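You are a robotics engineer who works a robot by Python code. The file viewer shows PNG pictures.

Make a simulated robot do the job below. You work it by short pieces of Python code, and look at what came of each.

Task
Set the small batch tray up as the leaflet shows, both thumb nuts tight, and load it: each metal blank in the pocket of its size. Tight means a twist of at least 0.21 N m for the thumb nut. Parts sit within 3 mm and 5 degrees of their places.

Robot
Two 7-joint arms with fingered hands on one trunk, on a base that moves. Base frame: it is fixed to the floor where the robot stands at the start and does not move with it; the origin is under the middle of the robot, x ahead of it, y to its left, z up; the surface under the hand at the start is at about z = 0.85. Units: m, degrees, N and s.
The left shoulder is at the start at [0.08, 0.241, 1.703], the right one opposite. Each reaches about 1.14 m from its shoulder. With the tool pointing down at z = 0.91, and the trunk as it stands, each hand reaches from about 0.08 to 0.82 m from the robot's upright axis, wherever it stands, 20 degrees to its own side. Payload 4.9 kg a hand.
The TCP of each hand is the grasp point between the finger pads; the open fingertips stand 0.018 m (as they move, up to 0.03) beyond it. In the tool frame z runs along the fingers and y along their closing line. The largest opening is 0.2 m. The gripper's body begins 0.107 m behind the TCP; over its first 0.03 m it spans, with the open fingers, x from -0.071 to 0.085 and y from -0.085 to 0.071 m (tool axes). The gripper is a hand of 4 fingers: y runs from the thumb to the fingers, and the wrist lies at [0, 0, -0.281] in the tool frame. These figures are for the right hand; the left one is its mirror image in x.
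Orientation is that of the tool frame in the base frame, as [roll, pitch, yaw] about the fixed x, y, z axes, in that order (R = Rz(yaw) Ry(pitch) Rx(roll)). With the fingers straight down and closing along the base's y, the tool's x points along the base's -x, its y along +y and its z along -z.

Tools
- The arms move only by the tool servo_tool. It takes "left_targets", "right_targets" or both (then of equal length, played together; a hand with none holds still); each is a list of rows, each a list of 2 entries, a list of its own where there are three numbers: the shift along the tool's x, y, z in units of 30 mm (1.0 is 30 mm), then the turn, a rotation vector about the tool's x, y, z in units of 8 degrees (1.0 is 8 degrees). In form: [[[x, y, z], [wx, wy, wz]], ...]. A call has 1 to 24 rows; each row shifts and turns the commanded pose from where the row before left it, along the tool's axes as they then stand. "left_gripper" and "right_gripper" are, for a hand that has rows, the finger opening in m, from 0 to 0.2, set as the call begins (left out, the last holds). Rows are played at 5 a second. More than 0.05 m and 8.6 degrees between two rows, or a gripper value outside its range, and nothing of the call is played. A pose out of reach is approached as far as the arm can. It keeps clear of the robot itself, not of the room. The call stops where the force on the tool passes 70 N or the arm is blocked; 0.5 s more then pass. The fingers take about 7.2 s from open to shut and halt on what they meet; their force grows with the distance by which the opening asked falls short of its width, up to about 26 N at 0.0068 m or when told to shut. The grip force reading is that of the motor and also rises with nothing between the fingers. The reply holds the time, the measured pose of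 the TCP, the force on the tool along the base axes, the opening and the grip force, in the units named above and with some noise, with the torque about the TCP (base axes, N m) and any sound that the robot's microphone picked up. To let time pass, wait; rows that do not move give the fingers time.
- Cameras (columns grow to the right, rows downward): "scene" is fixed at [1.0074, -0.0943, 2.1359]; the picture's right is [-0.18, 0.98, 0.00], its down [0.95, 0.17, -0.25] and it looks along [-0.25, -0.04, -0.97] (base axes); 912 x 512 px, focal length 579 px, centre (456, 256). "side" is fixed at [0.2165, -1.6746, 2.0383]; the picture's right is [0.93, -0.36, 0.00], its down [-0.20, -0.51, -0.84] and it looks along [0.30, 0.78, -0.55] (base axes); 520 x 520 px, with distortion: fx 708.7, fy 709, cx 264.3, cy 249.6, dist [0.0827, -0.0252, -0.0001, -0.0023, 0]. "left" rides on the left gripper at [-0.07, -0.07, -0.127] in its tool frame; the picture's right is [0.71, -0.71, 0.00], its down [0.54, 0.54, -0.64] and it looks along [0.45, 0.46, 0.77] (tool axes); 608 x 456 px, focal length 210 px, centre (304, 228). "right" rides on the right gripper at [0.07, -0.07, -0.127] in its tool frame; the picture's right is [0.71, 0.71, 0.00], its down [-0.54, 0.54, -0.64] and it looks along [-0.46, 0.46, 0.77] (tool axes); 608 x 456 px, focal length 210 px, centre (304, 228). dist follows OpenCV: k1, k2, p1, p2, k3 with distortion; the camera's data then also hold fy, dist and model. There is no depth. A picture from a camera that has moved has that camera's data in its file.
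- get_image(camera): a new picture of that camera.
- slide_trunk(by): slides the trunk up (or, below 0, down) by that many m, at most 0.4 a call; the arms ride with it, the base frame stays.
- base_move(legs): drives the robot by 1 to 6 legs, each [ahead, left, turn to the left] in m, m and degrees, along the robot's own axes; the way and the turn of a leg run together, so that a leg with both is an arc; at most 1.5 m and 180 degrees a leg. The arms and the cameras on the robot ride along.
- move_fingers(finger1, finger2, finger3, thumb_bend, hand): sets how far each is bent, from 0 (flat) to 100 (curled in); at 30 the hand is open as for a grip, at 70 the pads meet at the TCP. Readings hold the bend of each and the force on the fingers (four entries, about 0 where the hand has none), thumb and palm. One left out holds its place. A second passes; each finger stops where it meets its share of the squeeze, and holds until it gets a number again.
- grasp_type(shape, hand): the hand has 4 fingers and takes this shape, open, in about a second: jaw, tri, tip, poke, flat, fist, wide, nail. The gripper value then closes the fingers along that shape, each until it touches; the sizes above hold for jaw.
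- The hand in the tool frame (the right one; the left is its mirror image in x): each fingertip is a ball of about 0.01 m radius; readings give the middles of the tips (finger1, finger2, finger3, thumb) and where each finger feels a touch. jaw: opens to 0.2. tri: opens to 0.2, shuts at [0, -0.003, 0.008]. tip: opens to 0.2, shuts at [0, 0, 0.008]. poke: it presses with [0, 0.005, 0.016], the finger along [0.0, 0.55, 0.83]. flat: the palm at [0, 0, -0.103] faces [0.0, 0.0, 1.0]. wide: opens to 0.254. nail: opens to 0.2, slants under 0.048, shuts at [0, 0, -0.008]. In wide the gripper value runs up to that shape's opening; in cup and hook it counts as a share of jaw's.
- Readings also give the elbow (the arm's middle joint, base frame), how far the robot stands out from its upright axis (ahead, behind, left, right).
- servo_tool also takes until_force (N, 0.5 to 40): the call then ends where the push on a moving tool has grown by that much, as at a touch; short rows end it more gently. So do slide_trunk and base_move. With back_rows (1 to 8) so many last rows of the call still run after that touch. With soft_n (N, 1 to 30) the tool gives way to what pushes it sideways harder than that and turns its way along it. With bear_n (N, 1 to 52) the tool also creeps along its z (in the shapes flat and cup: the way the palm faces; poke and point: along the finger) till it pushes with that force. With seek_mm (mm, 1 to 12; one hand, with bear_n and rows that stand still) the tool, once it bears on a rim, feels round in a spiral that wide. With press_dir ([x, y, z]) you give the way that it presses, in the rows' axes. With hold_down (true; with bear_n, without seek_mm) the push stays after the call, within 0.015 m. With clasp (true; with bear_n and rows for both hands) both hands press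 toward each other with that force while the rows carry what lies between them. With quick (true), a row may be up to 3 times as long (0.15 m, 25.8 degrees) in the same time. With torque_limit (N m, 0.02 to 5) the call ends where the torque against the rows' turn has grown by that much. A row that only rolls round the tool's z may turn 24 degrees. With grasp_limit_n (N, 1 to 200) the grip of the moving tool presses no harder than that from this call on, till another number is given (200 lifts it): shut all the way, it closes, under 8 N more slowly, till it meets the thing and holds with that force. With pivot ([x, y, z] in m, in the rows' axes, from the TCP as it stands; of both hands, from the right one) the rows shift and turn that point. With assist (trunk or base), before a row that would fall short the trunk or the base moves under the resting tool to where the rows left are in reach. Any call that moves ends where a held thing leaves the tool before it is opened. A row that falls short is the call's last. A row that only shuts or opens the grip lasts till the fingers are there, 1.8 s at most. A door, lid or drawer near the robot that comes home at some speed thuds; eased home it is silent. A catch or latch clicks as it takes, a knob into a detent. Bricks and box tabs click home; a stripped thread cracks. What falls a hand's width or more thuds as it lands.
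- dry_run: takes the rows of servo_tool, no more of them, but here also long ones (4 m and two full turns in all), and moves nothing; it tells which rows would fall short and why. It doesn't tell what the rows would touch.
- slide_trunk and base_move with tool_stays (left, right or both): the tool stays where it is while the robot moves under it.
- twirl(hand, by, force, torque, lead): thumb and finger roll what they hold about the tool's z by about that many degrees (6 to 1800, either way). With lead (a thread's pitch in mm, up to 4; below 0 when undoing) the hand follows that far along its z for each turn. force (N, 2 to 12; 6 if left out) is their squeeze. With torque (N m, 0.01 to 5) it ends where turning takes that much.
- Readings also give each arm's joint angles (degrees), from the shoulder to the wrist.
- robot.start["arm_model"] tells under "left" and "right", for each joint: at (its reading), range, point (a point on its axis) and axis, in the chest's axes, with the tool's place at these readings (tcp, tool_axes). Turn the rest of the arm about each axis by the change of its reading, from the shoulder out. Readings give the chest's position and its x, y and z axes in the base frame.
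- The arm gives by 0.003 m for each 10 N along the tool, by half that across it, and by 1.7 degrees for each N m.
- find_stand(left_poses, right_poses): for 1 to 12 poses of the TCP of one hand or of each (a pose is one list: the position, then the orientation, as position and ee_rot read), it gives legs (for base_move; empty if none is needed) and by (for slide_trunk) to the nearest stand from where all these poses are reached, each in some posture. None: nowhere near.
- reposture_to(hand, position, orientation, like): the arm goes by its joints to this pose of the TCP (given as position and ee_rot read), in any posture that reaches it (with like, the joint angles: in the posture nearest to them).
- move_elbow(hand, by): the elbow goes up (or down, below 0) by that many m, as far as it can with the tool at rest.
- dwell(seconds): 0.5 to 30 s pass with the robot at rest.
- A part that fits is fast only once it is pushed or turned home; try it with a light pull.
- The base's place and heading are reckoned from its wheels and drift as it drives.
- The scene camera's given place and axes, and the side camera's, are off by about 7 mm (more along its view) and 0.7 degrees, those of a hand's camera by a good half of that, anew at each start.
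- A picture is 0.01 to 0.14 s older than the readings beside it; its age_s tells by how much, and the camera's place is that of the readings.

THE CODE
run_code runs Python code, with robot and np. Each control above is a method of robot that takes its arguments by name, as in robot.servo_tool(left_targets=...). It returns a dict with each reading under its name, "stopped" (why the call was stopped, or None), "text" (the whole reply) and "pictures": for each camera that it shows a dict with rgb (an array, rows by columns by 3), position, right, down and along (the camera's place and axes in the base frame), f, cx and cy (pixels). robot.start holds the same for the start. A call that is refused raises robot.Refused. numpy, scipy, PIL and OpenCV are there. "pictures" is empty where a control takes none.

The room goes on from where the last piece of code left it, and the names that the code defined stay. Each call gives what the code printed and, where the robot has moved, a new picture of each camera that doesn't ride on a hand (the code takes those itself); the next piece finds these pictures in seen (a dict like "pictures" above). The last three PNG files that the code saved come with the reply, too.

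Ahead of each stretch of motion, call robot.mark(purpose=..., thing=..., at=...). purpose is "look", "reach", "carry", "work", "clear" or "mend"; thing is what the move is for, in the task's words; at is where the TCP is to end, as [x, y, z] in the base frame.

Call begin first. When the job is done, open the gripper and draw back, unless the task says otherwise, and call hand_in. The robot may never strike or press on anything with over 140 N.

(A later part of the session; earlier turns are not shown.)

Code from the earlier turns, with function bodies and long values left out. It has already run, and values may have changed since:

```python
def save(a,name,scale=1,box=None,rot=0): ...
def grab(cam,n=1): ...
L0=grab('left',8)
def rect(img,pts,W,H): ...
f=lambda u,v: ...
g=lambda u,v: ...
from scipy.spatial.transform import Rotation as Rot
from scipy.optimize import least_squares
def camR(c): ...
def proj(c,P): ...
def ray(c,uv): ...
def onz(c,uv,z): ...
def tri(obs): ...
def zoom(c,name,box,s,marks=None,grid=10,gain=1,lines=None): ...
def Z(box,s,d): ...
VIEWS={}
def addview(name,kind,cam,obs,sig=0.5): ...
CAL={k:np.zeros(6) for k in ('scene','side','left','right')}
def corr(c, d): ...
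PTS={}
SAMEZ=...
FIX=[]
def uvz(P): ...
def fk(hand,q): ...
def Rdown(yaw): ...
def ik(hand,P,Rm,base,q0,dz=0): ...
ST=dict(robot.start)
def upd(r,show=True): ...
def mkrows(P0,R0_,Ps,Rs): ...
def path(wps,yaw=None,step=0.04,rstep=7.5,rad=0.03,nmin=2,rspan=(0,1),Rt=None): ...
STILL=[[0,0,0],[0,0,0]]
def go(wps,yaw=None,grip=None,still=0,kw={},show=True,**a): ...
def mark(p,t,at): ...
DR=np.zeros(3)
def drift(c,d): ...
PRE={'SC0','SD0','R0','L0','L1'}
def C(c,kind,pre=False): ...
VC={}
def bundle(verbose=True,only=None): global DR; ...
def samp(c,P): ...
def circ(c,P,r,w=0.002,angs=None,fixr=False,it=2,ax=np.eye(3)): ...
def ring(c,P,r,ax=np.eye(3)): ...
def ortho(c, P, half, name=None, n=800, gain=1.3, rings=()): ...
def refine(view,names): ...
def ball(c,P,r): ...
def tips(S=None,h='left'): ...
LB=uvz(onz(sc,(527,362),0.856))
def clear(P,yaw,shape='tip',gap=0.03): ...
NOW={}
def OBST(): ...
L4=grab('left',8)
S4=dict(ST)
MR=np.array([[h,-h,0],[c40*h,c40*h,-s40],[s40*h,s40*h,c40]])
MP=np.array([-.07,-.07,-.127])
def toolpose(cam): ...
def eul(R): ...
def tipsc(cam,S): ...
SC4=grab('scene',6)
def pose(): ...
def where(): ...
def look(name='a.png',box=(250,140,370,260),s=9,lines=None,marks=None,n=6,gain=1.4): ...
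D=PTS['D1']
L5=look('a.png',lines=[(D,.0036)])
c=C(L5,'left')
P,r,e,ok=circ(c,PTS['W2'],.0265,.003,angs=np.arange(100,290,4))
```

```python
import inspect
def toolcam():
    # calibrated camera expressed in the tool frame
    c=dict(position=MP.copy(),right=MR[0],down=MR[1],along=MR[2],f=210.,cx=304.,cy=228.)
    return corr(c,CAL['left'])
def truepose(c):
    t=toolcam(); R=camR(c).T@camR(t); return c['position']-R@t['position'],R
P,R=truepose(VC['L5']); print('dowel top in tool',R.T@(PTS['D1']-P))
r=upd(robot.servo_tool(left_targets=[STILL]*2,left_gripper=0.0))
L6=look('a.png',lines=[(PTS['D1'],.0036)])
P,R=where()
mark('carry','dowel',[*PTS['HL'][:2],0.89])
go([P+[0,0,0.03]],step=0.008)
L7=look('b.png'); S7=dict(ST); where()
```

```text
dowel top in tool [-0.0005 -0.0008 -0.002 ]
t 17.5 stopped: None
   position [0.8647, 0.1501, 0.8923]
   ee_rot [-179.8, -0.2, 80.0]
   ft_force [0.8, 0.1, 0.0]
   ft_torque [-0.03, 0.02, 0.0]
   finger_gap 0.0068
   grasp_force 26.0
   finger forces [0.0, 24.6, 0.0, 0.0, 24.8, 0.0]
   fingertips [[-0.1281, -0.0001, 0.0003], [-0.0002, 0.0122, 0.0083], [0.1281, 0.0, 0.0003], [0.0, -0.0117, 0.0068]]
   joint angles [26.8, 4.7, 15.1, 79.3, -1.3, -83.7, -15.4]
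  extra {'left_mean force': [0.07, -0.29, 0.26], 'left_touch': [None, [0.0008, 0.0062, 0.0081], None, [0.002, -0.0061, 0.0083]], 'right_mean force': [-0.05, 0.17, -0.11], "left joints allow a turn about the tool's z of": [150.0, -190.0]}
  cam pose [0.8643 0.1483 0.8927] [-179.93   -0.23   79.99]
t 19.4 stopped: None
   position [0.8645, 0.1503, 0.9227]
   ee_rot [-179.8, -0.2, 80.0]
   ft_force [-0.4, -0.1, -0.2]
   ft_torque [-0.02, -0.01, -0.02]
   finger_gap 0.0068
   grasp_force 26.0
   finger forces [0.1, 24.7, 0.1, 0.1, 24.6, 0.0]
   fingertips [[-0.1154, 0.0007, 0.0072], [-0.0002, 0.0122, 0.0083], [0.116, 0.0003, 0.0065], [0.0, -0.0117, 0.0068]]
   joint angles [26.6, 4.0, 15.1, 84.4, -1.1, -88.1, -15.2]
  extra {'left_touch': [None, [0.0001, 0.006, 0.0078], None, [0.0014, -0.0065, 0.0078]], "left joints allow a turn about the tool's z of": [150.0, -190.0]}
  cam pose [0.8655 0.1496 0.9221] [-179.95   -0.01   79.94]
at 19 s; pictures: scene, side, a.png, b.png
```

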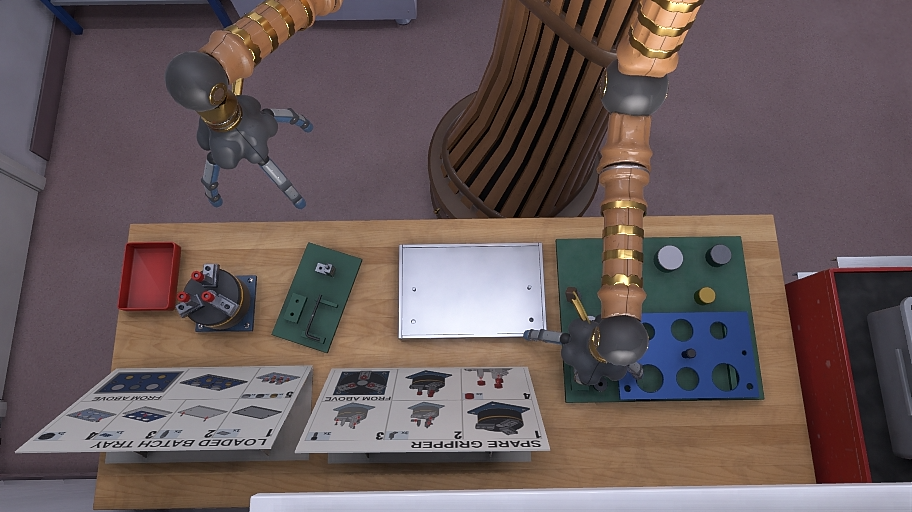

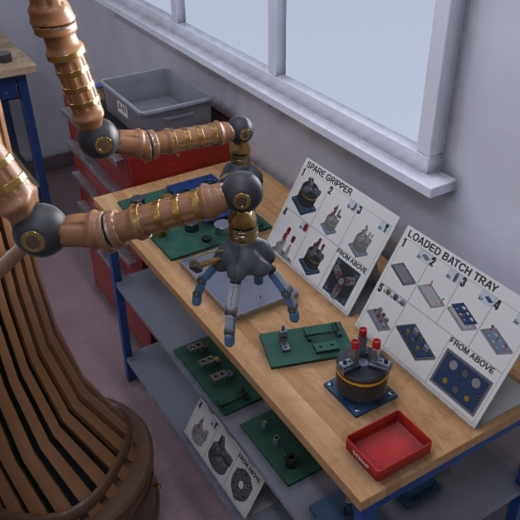

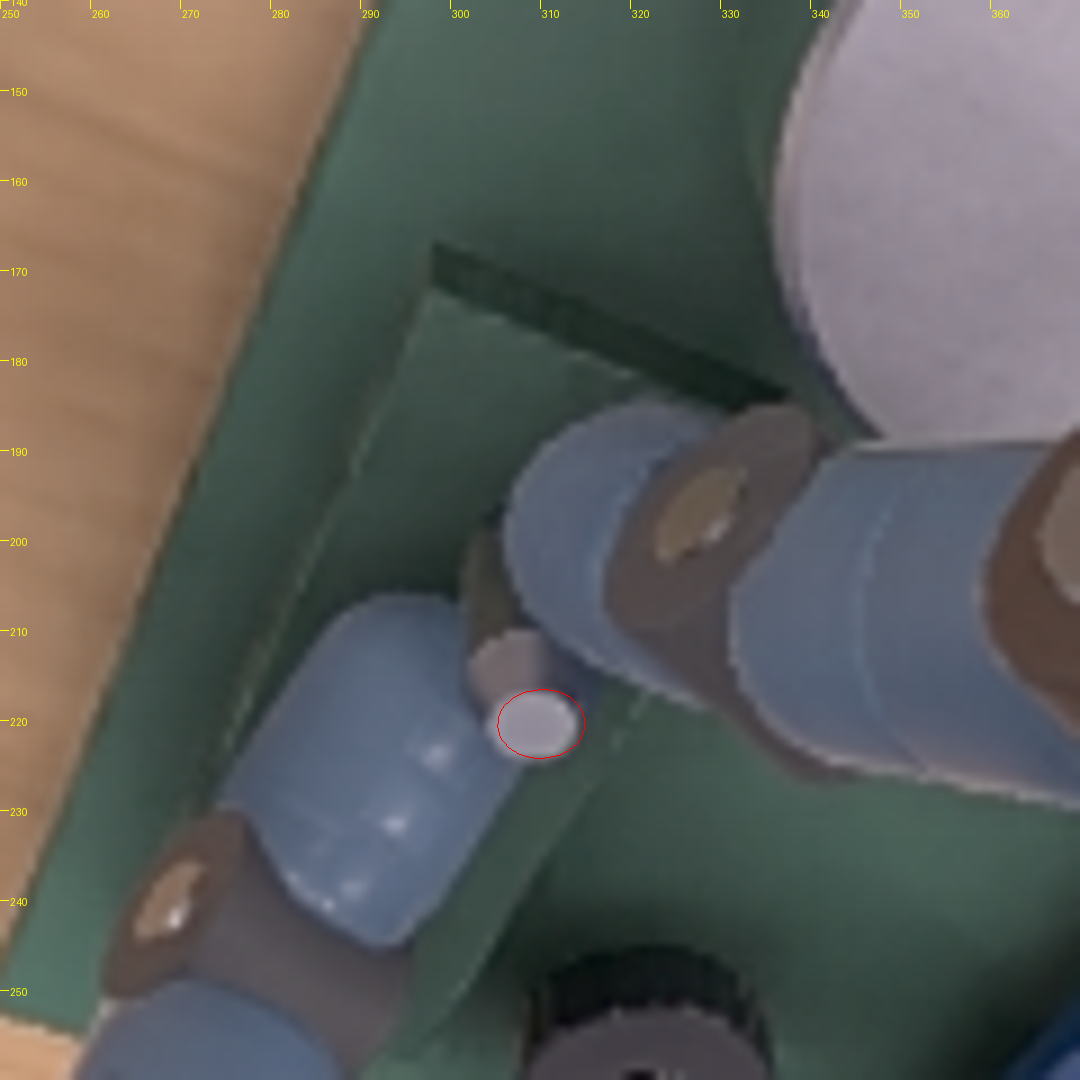

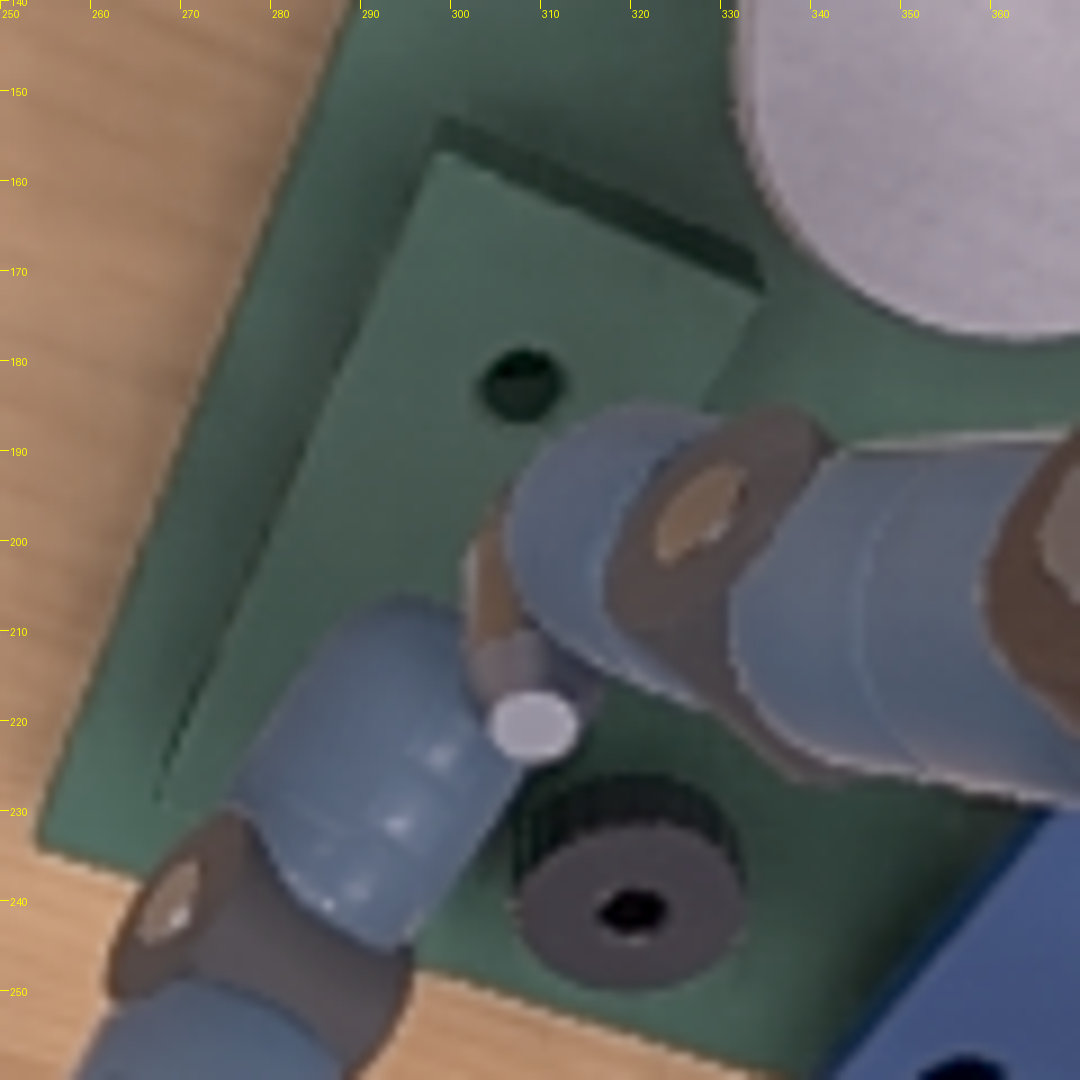

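```python
print(ST['left_bend'],ST['text'])
cam=grab('left',3); c=C(cam,'left')
zoom(c,'a.png',(0,0,608,456),2,gain=1.3,grid=50,lines=[ball(c,t,.01) for t in tipsc(cam,ST)])
def clear(P,yaw,shape='tip',gap=0.03,lim=0.02):
    R=Rdown(yaw); g=gap/2+.01
    if shape=='tip': pts=[[s*x,0,z] for s in(1,-1) for x,z in((.146,-.012),(.128,0),(.11,.008),(.11,-.06),(.07,-.11))]+[[0,s*y,z] for s in(1,-1) for y,z in((g,.008),(g+.035,-.05),(.07,-.11))]
    else: pts=[[a*y,b*y,z] for a,b in((1,0),(-1,0),(0,1),(0,-1)) for y,z in((g,.008),(g+.035,-.05),(.07,-.11))]
    W=np.array(pts+[[-.075,-.075,-.127]])@R.T+P; out={}
    q=np.array([uvz(w) for w in W]); n=np.array([-.864,0,.504])
    d=(q-LB)@n; dv=np.maximum(q[:,1]-LB[1],0); out['leaflet']=np.hypot(np.where(dv>0,d,np.maximum(d,0)),dv).min()-.012
    out['sill']=(1.097-q[:,0]).min()-.012
    for k,(Q,r) in OBST().items():
        if np.linalg.norm(Q[:2]-P[:2])<.01: continue
        out[k]=np.hypot(np.maximum(np.linalg.norm(W[:,:2]-Q[:2],axis=1)-r,0),np.maximum(W[:,2]-Q[2],0)).min()-.011
    def boxd(lo,hi): return np.linalg.norm(np.maximum(np.maximum(lo-q,q-hi),0),axis=1).min()-.010
    a,b=uvz(PTS['trA']),uvz(PTS['trC']); a[2]=0
    out['rim']=min(boxd(a,[a[0]+.006,b[1],b[2]]),boxd(a,[b[0],a[1]+.006,b[2]]),boxd([b[0]-.006,a[1],0],b),boxd([a[0],b[1]-.006,0],b))
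    if 'knob' not in NOW:
        a,b=uvz(PTS['plA']),uvz(PTS['plC']); a[2]=0; out['plate']=boxd(a,b)
    return {k:round(float(v),3) for k,v in out.items() if v<lim}
NOW['D1']=PTS['HL']+[0,0,.025]
for yaw in (140,130,120,110,100,90,80,70,65,60,55,50):
    print(yaw,[(n,clear(np.r_[PTS[n][:2],z],yaw,gap=.018,lim=.012)) for n,z in (('HL',.889),('D2',.8925),('HR',.889))])
```

```text
[26.0, 69.0, 26.0, 68.0] time_s: 19.4
left_position: [0.8645, 0.1503, 0.9227]
left_ee_rot: [-179.8, -0.2, 80.0]
left_ft_force: [-0.4, -0.1, -0.2]
left_ft_torque: [-0.02, -0.01, -0.02]
left_finger_gap: 0.0068
left_grasp_force: 26.0
left_shape: tip
left_bend: [26.0, 69.0, 26.0, 68.0]
left_finger forces: [0.1, 24.7, 0.1, 0.1, 24.6, 0.0]
left_fingertips: [[-0.1154, 0.0007, 0.0072], [-0.0002, 0.0122, 0.0083], [0.116, 0.0003, 0.0065], [0.0, -0.0117, 0.0068]]
left_touch: [-, [0.0001, 0.006, 0.0078], -, [0.0014, -0.0065, 0.0078]]
left_joint angles: [26.6, 4.0, 15.1, 84.4, -1.1, -88.1, -15.2]
left_elbow: [0.4508, 0.1134, 1.2595]
right_position: [0.6342, -0.5265, 1.1026]
right_ee_rot: [-179.8, -0.1, 143.5]
right_ft_force: [0.4, 0.3, 1.1]
right_ft_torque: [-0.01, 0.0, -0.02]
right_finger_gap: 0.1998
right_grasp_force: 0.0
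right_shape: jaw
right_bend: [30.0, 30.0, 30.0, 30.0]
right_finger forces: [0.0, 0.0, 0.1, 0.0, 0.0, 0.0]
right_fingertips: [[0.1088, 0.0003, 0.0084], [0.0, 0.1085, 0.0077], [-0.1088, 0.0002, 0.0083], [-0.0006, -0.1099, 0.0083]]
right_joint angles: [-1.1, 19.9, -13.2, 88.9, 4.6, -108.1, -74.9]
right_elbow: [0.2556, -0.3724, 1.2971]
left joints allow a turn about the tool's z of: [150.0, -190.0]
trunk travel left (down, up): [-0.721, 0.119]
robot x, y, heading: [0.1762, -0.0321, -36.3]
stands out: [0.786, 0.3, 0.676, 0.319]
chest position: [0.1773, -0.0333, 1.7029]
chest axes: [[0.8045, -0.5939, -0.0034], [0.5939, 0.8045, -0.0011], [0.0034, -0.0011, 1.0]]
140 [('HL', {'leaflet': 0.009, 'N1': -0.001, 'rim': 0.007}), ('D2', {'leaflet': -0.012, 'N2': 0.007, 'plate': -0.003}), ('HR', {'leaflet': 0.009, 'rim': 0.007})]
130 [('HL', {'N1': -0.007, 'rim': 0.007}), ('D2', {'leaflet': -0.012, 'N2': 0.01, 'plate': -0.003}), ('HR', {'rim': 0.007})]
120 [('HL', {'N1': -0.007, 'rim': 0.0}), ('D2', {'leaflet': -0.012, 'plate': -0.003}), ('HR', {'rim': 0.006})]
110 [('HL', {'W2': 0.004, 'N1': 0.009, 'rim': 0.005}), ('D2', {'leaflet': -0.012, 'plate': -0.003}), ('HR', {'rim': 0.005})]
100 [('HL', {'W2': -0.011, 'rim': 0.005}), ('D2', {'leaflet': -0.012, 'plate': -0.003}), ('HR', {'rim': 0.005})]
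90 [('HL', {'W2': -0.011, 'rim': 0.005}), ('D2', {'leaflet': -0.01, 'plate': -0.003}), ('HR', {'rim': 0.004})]
80 [('HL', {'W2': -0.011, 'rim': 0.006}), ('D2', {'leaflet': 0.003, 'plate': -0.003}), ('HR', {'rim': 0.001})]
70 [('HL', {'W2': 0.002, 'rim': 0.007}), ('D2', {'plate': 0.009}), ('HR', {'rim': 0.007})]
65 [('HL', {'W2': 0.012, 'rim': 0.007}), ('D2', {}), ('HR', {'rim': 0.008})]
60 [('HL', {'rim': 0.006}), ('D2', {}), ('HR', {'leaflet': 0.006, 'rim': 0.007})]
55 [('HL', {'D2': 0.011, 'rim': 0.005}), ('D2', {'N2': 0.011, 'rim': 0.01}), ('HR', {'leaflet': -0.002, 'rim': 0.006})]
50 [('HL', {'D2': 0.002, 'rim': 0.005}), ('D2', {'N2': 0.01, 'D1': 0.006, 'rim': 0.006}), ('HR', {'leaflet': -0.009, 'rim': 0.005})]
at 19 s; pictures: a.png
```

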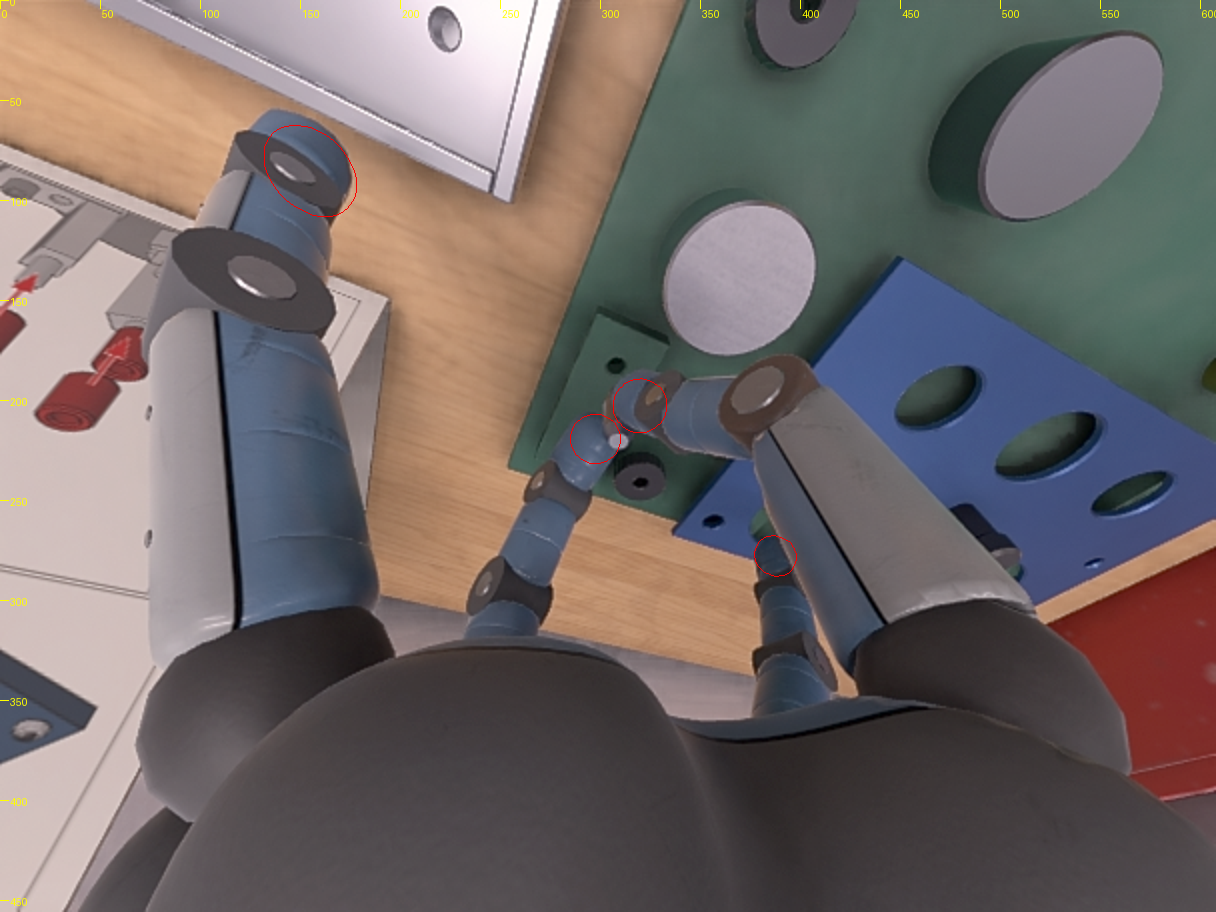

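```python
def meas():
    P1,R1=toolpose(robot.get_image(camera='left')['pictures']['left'])
    R2=Rot.from_euler('xyz',ST['left_ee_rot'],degrees=True).as_matrix()
    return 0.4*P1+0.6*np.array(ST['left_position']),Rot.from_matrix([R1,R2]).mean().as_matrix()
BEL=list(meas())
def pose(): return BEL[0].copy(),BEL[1].copy()
def blend(k):
    P,R=meas(); BEL[0]=BEL[0]+k*(P-BEL[0]); BEL[1]=Rot.from_matrix([BEL[1],R]).mean([1-k+1e-9,k]).as_matrix()
def play(rows,show=True,**k):
    r=upd(robot.servo_tool(left_targets=rows,**k),False)
    for s,w in rows:
        BEL[0]=BEL[0]+BEL[1]@np.array(s)*.03; BEL[1]=BEL[1]@Rot.from_rotvec(np.radians(np.array(w)*8.)).as_matrix()
    free=r['stopped'] is None and not any(x in k for x in('bear_n','soft_n')) and np.linalg.norm(BEL[0]-r['left_position'])<0.003
    blend(0.35 if free else 1)
    if show: rep(r)
    return r
def rep(r):
    print('t',r['time_s'],'stop:',r['stopped'],'| pos',r['left_position'],r['left_ee_rot'],'bel',BEL[0],'\n   F',r['left_ft_force'],'T',r['left_ft_torque'],'gap',r['left_finger_gap'],'ff',r['left_finger forces'],'\n   tips',r['left_fingertips'])
    ex={k:v for k,v in r.items() if k not in robot.start and 'allow' not in k and not k.startswith('right')}
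    if ex: print('   ',ex)
def go(wps,yaw=None,grip=None,still=0,kw={},show=True,**a):
    rows=path(wps,yaw,**a)+[STILL]*still; assert len(rows)<=24
    k=dict(kw)
    if grip is not None: k['left_gripper']=float(grip)
    return play(rows,show,**k)
def belcam(cam):
    # the picture with the camera placed by the filtered tool pose and the fitted mount
    t=toolcam(); P,R=pose(); c=dict(cam); c['position']=P+R@t['position']
    for k in('right','down','along'): c[k]=R@t[k]
    return c
def intool(cam): t=toolcam(); t['rgb']=cam['rgb']; return t
c=belcam(L7); P,R=pose()
hh=circ(c,np.r_[PTS['D1'][:2],0.870],.0047,.002); print('holder hole',hh,R.T@(hh[0]-P))
for cam in (L6,L7): print('dowel top in tool',circ(intool(cam),[0,0,-0.0028],.0036,.0018))
H=PTS['HL']
go([[H[0],H[1],0.918]],62,step=0.025)
L8=grab('left',8); c=belcam(L8); P,R=pose()
hh=circ(c,H,.005,.002); print('hole',hh,R.T@(hh[0]-P))
print('dowel top in tool',circ(intool(L8),[0,0,-0.0028],.0036,.0018))
zoom(c,'a.png',(250,140,370,260),9,lines=[ring(c,hh[0],hh[1])],gain=1.2)
zoom(c,'b.png',(0,0,608,456),2,marks=proj(c,np.array(list(PTS.values()))),gain=1.2,grid=50)
```

```text
holder hole (array([0.864 , 0.1497, 0.87  ]), np.float64(0.004292383920164143), np.float64(0.00010566272896164394), np.float64(1.0)) [-0.0006 -0.0007  0.0525]
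dowel top in tool (array([ 0.0009,  0.0006, -0.0028]), np.float64(0.003579696716748587), np.float64(5.199890895435269e-05), np.float64(1.0))
dowel top in tool (array([ 0.001 ,  0.0006, -0.0028]), np.float64(0.0035981587590216612), np.float64(4.2865761090619134e-05), np.float64(1.0))
t 21.5 stop: None | pos [0.8022, 0.0409, 0.917] [179.6, 0.2, 62.0] bel [0.803  0.0411 0.9177] 
   F [-0.9, 0.7, -0.6] T [0.0, -0.06, -0.02] gap 0.0068 ff [0.0, 24.5, 0.0, 0.0, 24.5, 0.0] 
   tips [[-0.1154, 0.0007, 0.0072], [-0.0002, 0.0122, 0.0083], [0.116, 0.0003, 0.0065], [0.0, -0.0117, 0.0068]]
    {'left_touch': [None, [0.0001, 0.0061, 0.0077], None, [0.0008, -0.0061, 0.0075]]}
hole (array([0.8027, 0.0418, 0.8671]), np.float64(0.004883488049135018), np.float64(0.00018516753450856455), np.float64(1.0)) [ 0.0005 -0.0007  0.0506]
dowel top in tool (array([ 0.0009,  0.0006, -0.0028]), np.float64(0.003571880721772701), np.float64(6.342223713353529e-05), np.float64(1.0))
at 21 s; pictures: scene, side, a.png, b.png
```

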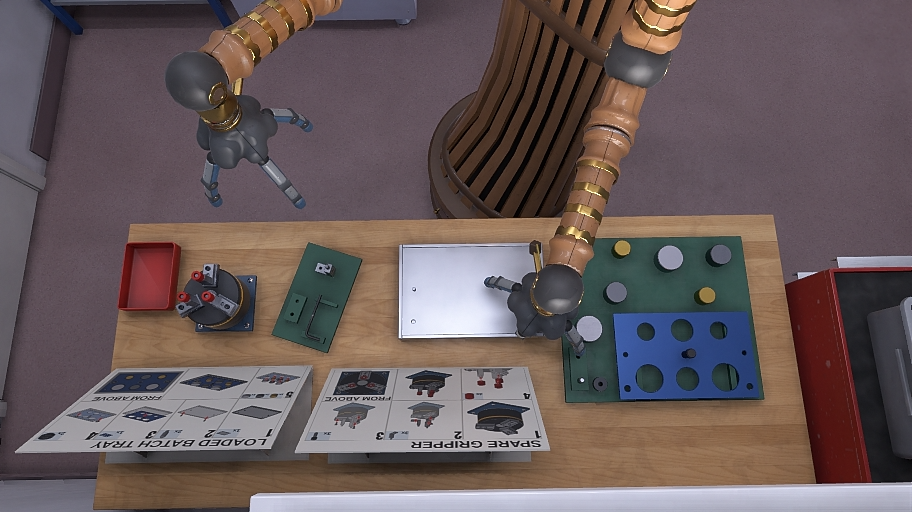

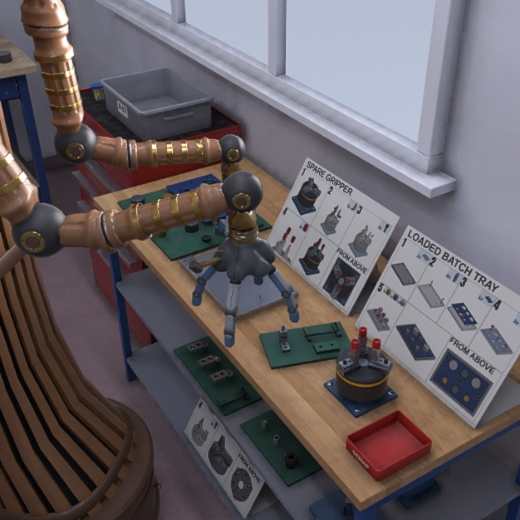

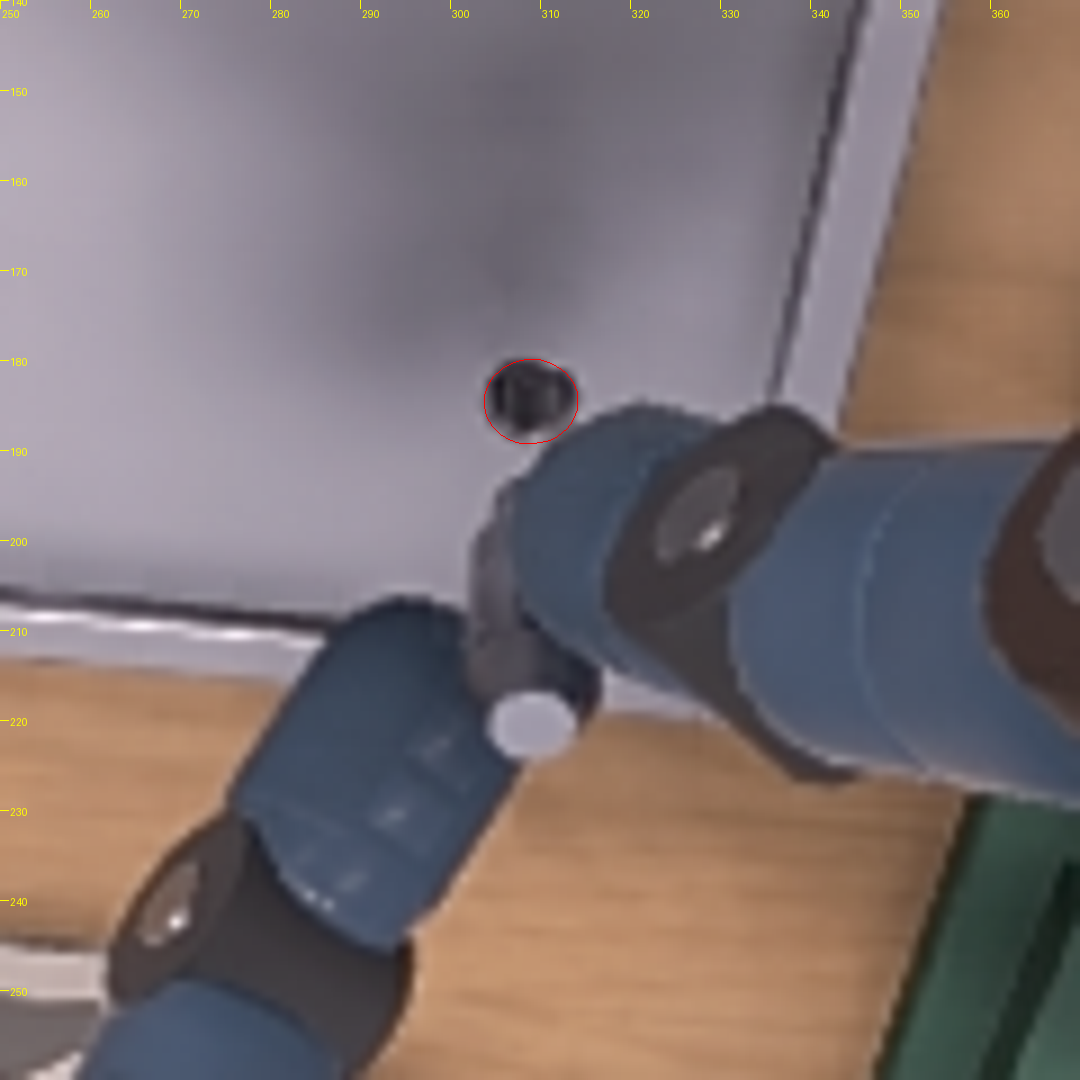

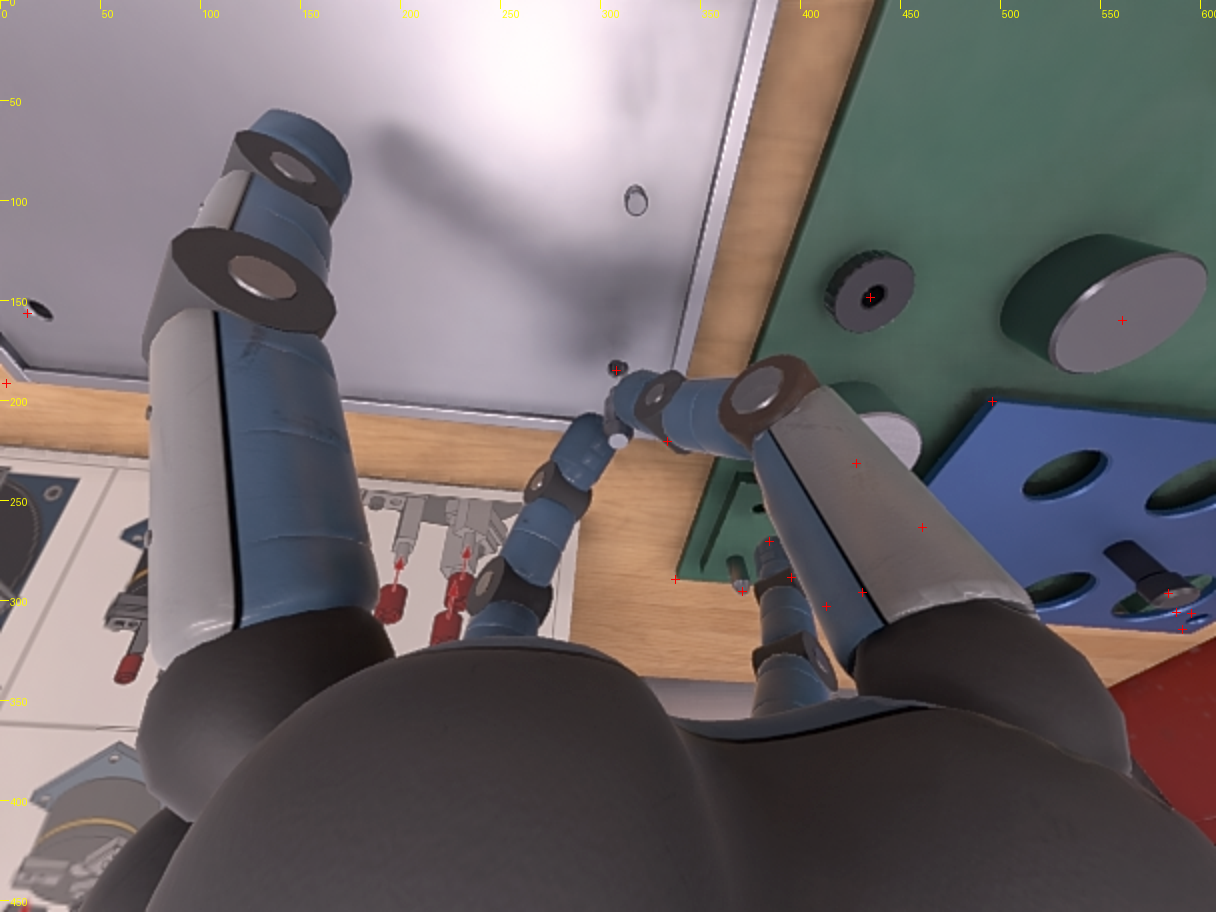

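```python
SIGP,SIGR=0.0006,0.13
from scipy.sparse import lil_matrix
def bundle(verbose=True,only=None):
    global DR
    kinds=list(CAL); vn=[k for k,v in VIEWS.items() if v['kind'] in('left','right')]
    names=sorted({n for v in VIEWS.values() for n in v['obs']})
    x0=[np.concatenate([CAL[k] for k in kinds])]+[VIEWS[k].get('dv',np.zeros(6)) for k in vn]
    for n in names:
        if n not in PTS:
            o=[(C(v['cam'],v['kind'],k in PRE),v['obs'][n]) for k,v in VIEWS.items() if n in v['obs']]
            PTS[n]=tri(o)[0] if len(o)>1 else onz(o[0][0],o[0][1],0.87)
        x0.append(PTS[n])
    x0=np.concatenate(x0+[DR]); off=24+6*len(vn); idx={n:i for i,n in enumerate(names)}
    VI={k:([idx[n] for n in v['obs']],np.array(list(v['obs'].values()))) for k,v in VIEWS.items()}
    cache={}
    def res(x,rep=0):
        PP=x[off:-3].reshape(-1,3); r=[x[-3:]/[.005,.005,.01]]
        for i,k in enumerate(kinds):
            s=1 if k in('scene','side') else .55
            r+=[x[6*i:6*i+3]/(s*np.array([.005,.005,.012])),x[6*i+3:6*i+6]/(s*np.radians(.5))]
        r.append((x[24:off].reshape(-1,6)/np.r_[[SIGP]*3,[np.radians(SIGR)]*3]).ravel())
        for k,v in VIEWS.items():
            i=kinds.index(v['kind']); d=x[6*i:6*i+6].copy(); dv=np.zeros(6)
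            if k in vn: j=vn.index(k); dv=x[24+6*j:30+6*j]; d+=dv
            pre=k in PRE or v['kind'] in('scene','side')
            key=(k,d.tobytes(),x[-3:].tobytes() if pre else 0)
            if key not in cache:
                c=corr(v['cam'],d); cache[key]=drift(c,x[-3:]) if pre else c
            c=cache[key]
            e=proj(c,PP[VI[k][0]])-VI[k][1]
            if rep: VC[k]=c; v['dv']=dv.copy()
            if rep>1: print(k,'rms',round(np.sqrt((e**2).mean()),2),(dv[:3]*1000).round(1),np.degrees(dv[3:]).round(2),{n:ee.round(1).tolist() for n,ee in zip(v['obs'],e) if np.abs(ee).max()>2*v['sig']})
            r.append(e.ravel()/v['sig'])
        for g_ in SAMEZ:
            z=np.array([PP[idx[n]][2] for n in g_ if n in idx]); 
            if len(z): r.append((z-z.mean())/0.0001)
        for n,p,s in FIX: r.append((PP[idx[n]]-p)/s)
        r.append(PP[:,2]-0.87)
        return np.concatenate(r)
    s=least_squares(res,x0,x_scale=1e-3,loss='soft_l1',f_scale=2,max_nfev=25)
    for i,k in enumerate(kinds): CAL[k]=s.x[6*i:6*i+6]
    DR=s.x[-3:]
    cov=np.linalg.inv(s.jac.T@s.jac); sd_=np.sqrt(np.diag(cov))
    for i,n in enumerate(names): PTS[n]=s.x[off+3*i:off+3+3*i]
    res(s.x,2 if verbose else 1)
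    if verbose:
        print('drift',DR[:2]*1000,np.degrees(DR[2]))
        for k in kinds: print(k,CAL[k][:3]*1000,np.degrees(CAL[k][3:]))
    for i,n in enumerate(names):
        if (only is None and verbose) or (only and n in only): print(n,PTS[n],(sd_[off+3*i:off+3+3*i]*1000).round(1))
c=belcam(L8)
zoom(c,'a.png',(0,135,60,200),14,gain=1.2); zoom(c,'b.png',(300,80,470,180),7,gain=1.3); zoom(c,'c.png',(325,190,608,320),4,gain=1.4)
```

```text
at 21 s; pictures: a.png, b.png, c.png
```

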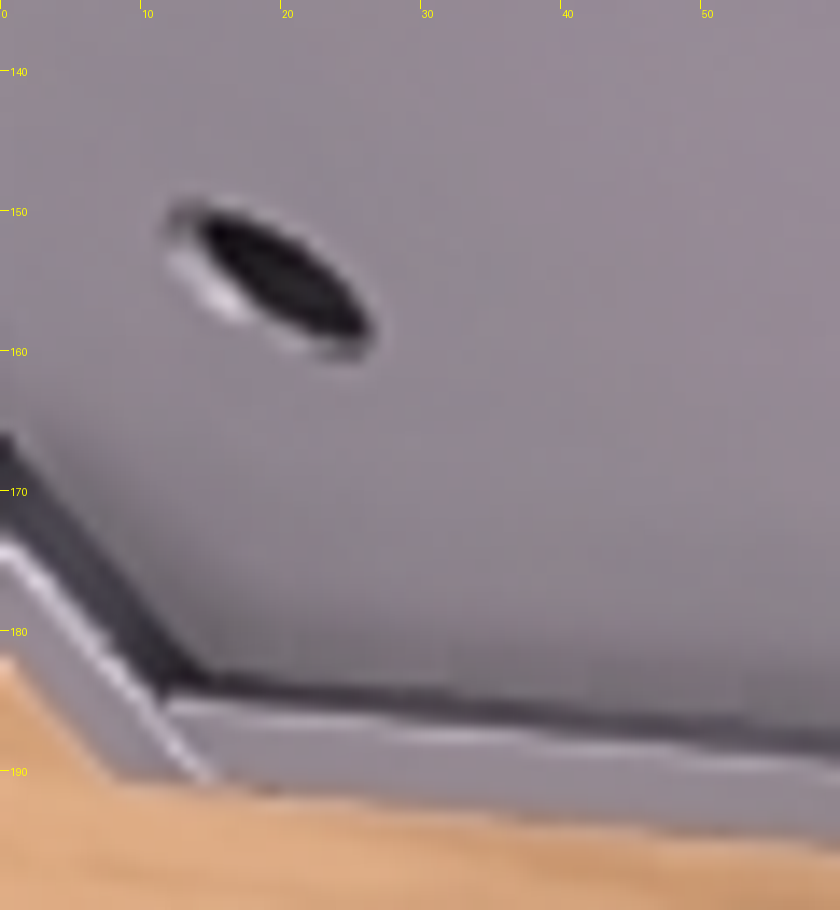

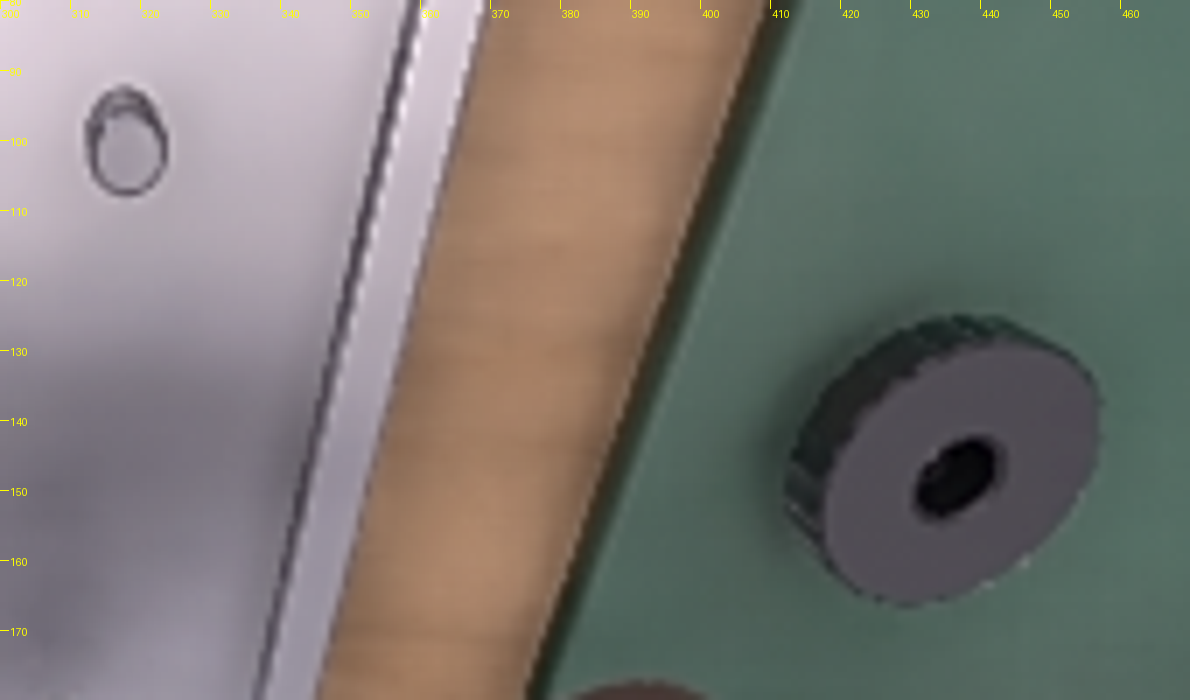

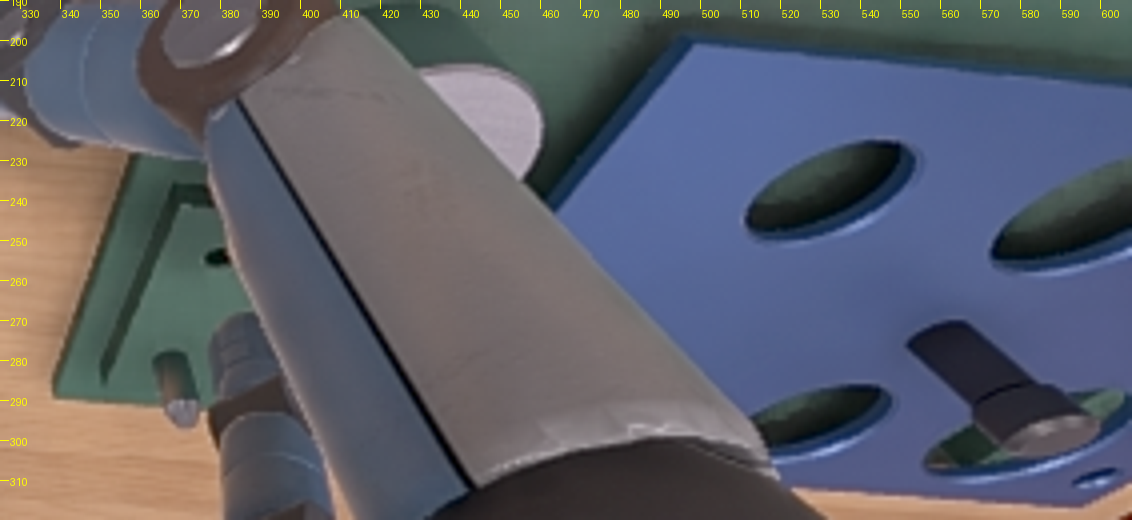

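```python
def nomcam(cam):
    P,R=pose(); c=dict(cam); c['position']=P+R@MP; c['right'],c['down'],c['along']=MR@R.T; return c
addview('L8','left',nomcam(L8),Z((0,135),14,dict(HR=(268,282),trD=(118,783))),0.3)
addview('L8','left',L8,Z((300,80),7,dict(N1=(959,480))))
addview('L8','left',L8,Z((325,190),4,dict(matD=(57,398),D2=(185,418),plA=(693,43),KN=(1052,437))))
VIEWS['L8']['obs']['HL']=np.array([309.0,184.3])
refine('L8',['G2'])
bundle()
c=VC['L8']; P,R=truepose(c); print(P,eul(R),'hole in tool',R.T@(PTS['HL']-P))
for z in (-.002,-.003,-.004): print('dowel top in tool',circ(intool(L8),[0,0,z],.0036,.0018)[0])
```

```text
L8 G2 d 43.8 e 0.13 ok 1.00 shift px [2.4 0.2]
SC0 rms 0.17 [0. 0. 0.] [0. 0. 0.] {'plA': [-0.6, -0.3]}
R0 rms 0.34 [ 0.2 -0.   0. ] [0.04 0.02 0.05] {'D2': [-0.3, 1.2]}
SD0 rms 0.29 [0. 0. 0.] [0. 0. 0.] {}
L0 rms 0.17 [-0.1  0.2  0.2] [-0.08  0.01 -0.05] {}
L1 rms 0.14 [-0.3 -0.1 -0.4] [-0.04 -0.08 -0.07] {}
L2 rms 0.17 [ 0.2 -0.6  0.4] [0.01 0.08 0.02] {}
L3 rms 0.26 [ 0.1  0.2 -0.2] [0.12 0.13 0.07] {}
L4 rms 0.32 [ 0.3 -0.  -0.1] [ 0.09 -0.    0.1 ] {'plA': [0.7, 0.9]}
L5 rms 0.11 [-0.3  0.4  0.4] [-0.04  0.02  0.03] {}
L8 rms 0.24 [-0.   0.1 -0.3] [-0.03 -0.3  -0.15] {'D2': [0.4, 0.8]}
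drift [ 1.8584 -2.2314] 0.6452760724040885
scene [ 2.0843  3.2315 19.5406] [-0.2389  0.0289  0.6557]
side [ 4.7799 -1.1595 -8.1011] [0.309  0.2062 0.5603]
left [-2.7494  2.3478  2.5124] [ 0.0832 -0.2821 -0.1716]
right [ 3.9127 -0.7355  0.263 ] [0.1703 0.1112 0.2198]
D1 [0.8645 0.1495 0.895 ] [0.8 0.8 3. ]
D2 [0.9131 0.1587 0.895 ] [1.  0.9 3. ]
G1 [0.5921 0.4256 0.8908] [1.2 1.3 3. ]
G2 [0.7157 0.2102 0.8908] [0.7 0.8 3. ]
HL [0.803  0.0408 0.8663] [0.8 0.8 3. ]
HR [ 0.8515 -0.2101  0.8663] [1.3 1.4 3. ]
KN [0.8216 0.3689 0.9132] [1.  1.2 3.1]
N1 [0.7381 0.1249 0.8772] [0.7 0.7 3. ]
N2 [0.9127 0.2011 0.8772] [1. 1. 3.]
W1 [0.6185 0.3175 0.8907] [1.  1.2 3.1]
W2 [0.8042 0.1618 0.8907] [0.8 0.8 3.1]
Y1 [0.6153 0.2129 0.89  ] [0.9 0.9 3.2]
Y2 [0.6882 0.4024 0.89  ] [1.1 1.2 3.2]
matA [0.6118 0.0701 0.8604] [0.9 1.1 3.1]
matB [0.5319 0.4786 0.8604] [1.4 1.5 3.1]
matC [0.8818 0.5476 0.8604] [1.6 1.6 3.1]
matD [0.961  0.1386 0.8604] [1.1 1.  3.1]
pdL [0.8635 0.5077 0.8781] [1.4 1.5 3.1]
pdR [0.9121 0.2571 0.8781] [1.1 1.  3.1]
plA [0.7614 0.21   0.878 ] [0.8 0.8 3.1]
plB [0.7063 0.4939 0.8781] [1.3 1.3 3.1]
plC [0.8817 0.5281 0.8781] [1.5 1.5 3.1]
plD [0.9358 0.2447 0.8781] [1.1 1.1 3.1]
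psL [0.7953 0.4926 0.8781] [1.3 1.3 3.1]
psR [0.8435 0.246  0.8781] [0.9 0.9 3.1]
trA [ 0.6885 -0.2738  0.8706] [1.4 1.5 3. ]
trB [0.6286 0.0386 0.8706] [0.9 1.  3. ]
trC [0.8325 0.0784 0.8705] [0.8 0.8 3. ]
trD [ 0.8935 -0.2342  0.8706] [1.4 1.5 3. ]
[0.8032 0.0403 0.9181] [179.61   0.27  61.91] hole in tool [ 0.0006 -0.0008  0.0517]
dowel top in tool [ 0.0013  0.0008 -0.002 ]
dowel top in tool [ 0.0007  0.0003 -0.003 ]
dowel top in tool [ 0.0002 -0.0003 -0.004 ]
at 21 s; pictures: none, as the robot has not moved
```

```python
def trow(x=0,y=0,z=0,w=0): return [[x/.03,y/.03,z/.03],[0,0,w/8]]
rows=[trow(0,-0.0005,.005),trow(0,-0.0004,.005),trow(z=.005)]+[trow(z=.002)]*8
r=play(rows,until_force=5)
L9=look('a.png')
print('dowel top in tool',circ(intool(L9),[0,0,-0.003],.0036,.0018)[0])
```

```text
t 24.4 stop: stopped in row 11 (left hand): the force on the tool changed by as much as was asked; the commanded pose now lies on the row's line, as far along as the tool got | pos [0.8024, 0.0397, 0.891] [179.6, 0.2, 62.0] bel [0.803  0.0398 0.8908] 
   F [-0.2, 1.4, -0.8] T [0.0, 0.02, 0.03] gap 0.0069 ff [0.0, 24.6, 0.1, 0.1, 24.9, 0.0] 
   tips [[-0.1154, 0.0, 0.0076], [-0.0002, 0.0122, 0.0083], [0.1145, -0.0002, 0.0052], [0.0, -0.0117, 0.0068]]
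    {'left_touch': [None, [0.0008, 0.0055, 0.0077], None, [0.0009, -0.006, 0.0082]], 'stopped in row 11 (left hand)': "the force on the tool changed by as much as was asked; the commanded pose now lies on the row's line, as far along as the tool got"}
dowel top in tool [ 0.0008  0.0001 -0.003 ]
at 24 s; pictures: scene, side, a.png
```

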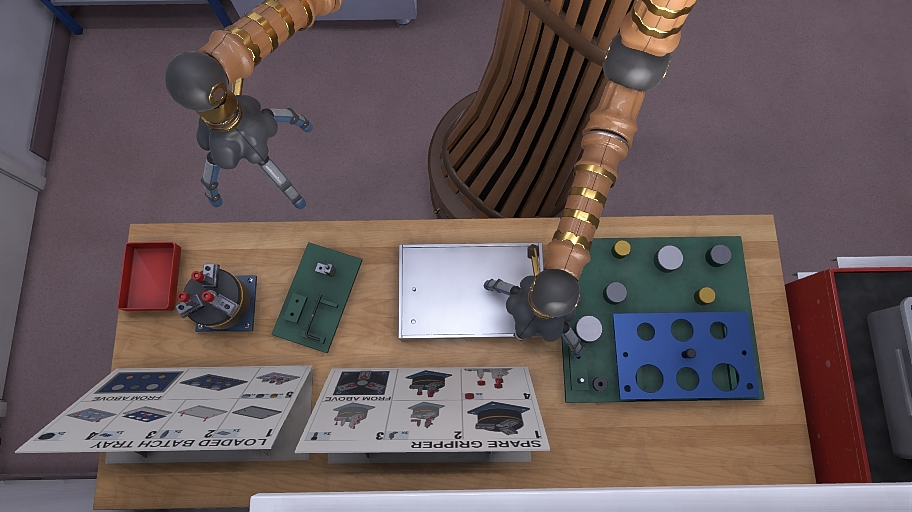

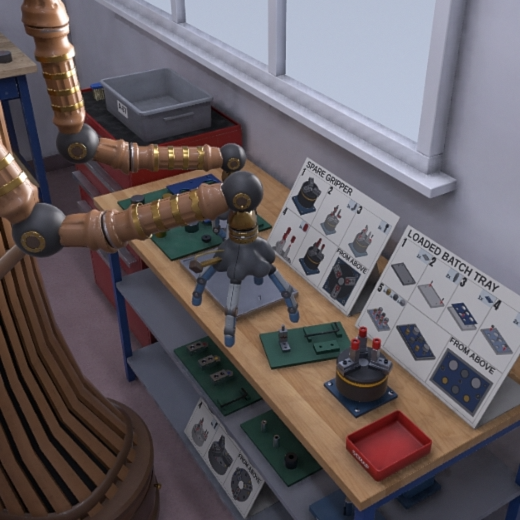

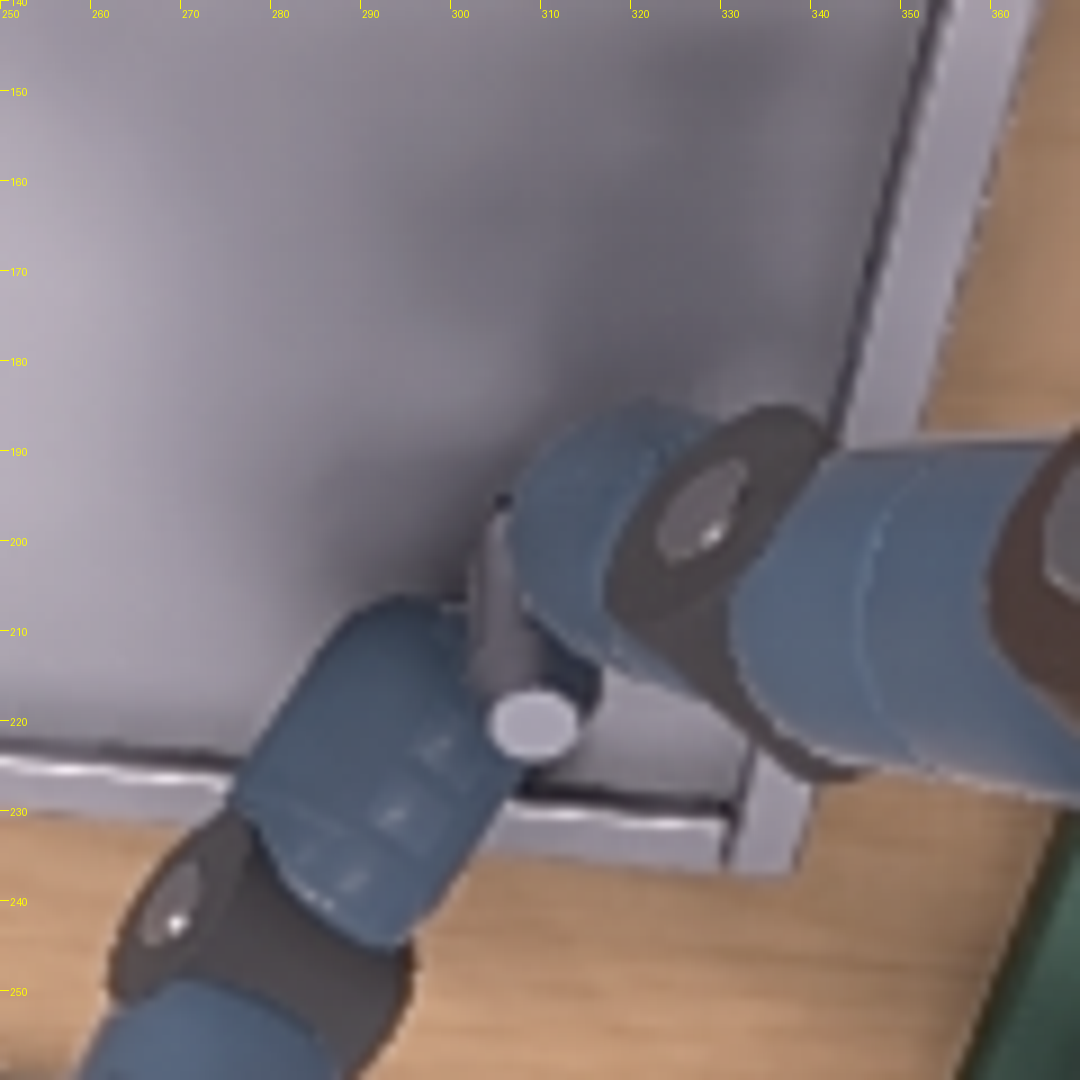

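```python
mark('work','dowel',[*PTS['HL'][:2],0.888])
r=play([STILL]*8,bear_n=18)
L10=look('a.png')
print('dowel top in tool',circ(intool(L10),[0,0,-0.003],.0036,.0018)[0])
c=belcam(L10); zoom(c,'b.png',(0,0,608,456),2,marks=proj(c,np.array(list(PTS.values()))),gain=1.2,grid=50)
Rr=grab('right',6); zoom(Rr,'c.png',(490,180,608,300),8,gain=1.3)
```

```text
t 26.1 stop: None | pos [0.802, 0.0405, 0.8854] [179.8, -0.4, 62.2] bel [0.8024 0.0399 0.8852] 
   F [-1.6, 2.2, 17.4] T [0.14, -0.09, 0.05] gap 0.0071 ff [0.0, 30.1, 1.8, 0.1, 30.8, 0.0] 
   tips [[-0.1154, 0.0, 0.0076], [-0.0002, 0.0122, 0.0083], [0.1145, -0.0002, 0.0052], [0.0, -0.0117, 0.0068]]
    {'left_mean force': [-0.97, 0.59, 12.43], 'left_touch': [None, [0.0011, 0.0058, 0.0079], [0.1158, 0.0002, 0.0151], [0.0006, -0.0057, 0.0071]], 'heard': 'snap'}
dowel top in tool [ 0.0017  0.0005 -0.003 ]
at 26 s; pictures: scene, side, a.png, b.png, c.png
```

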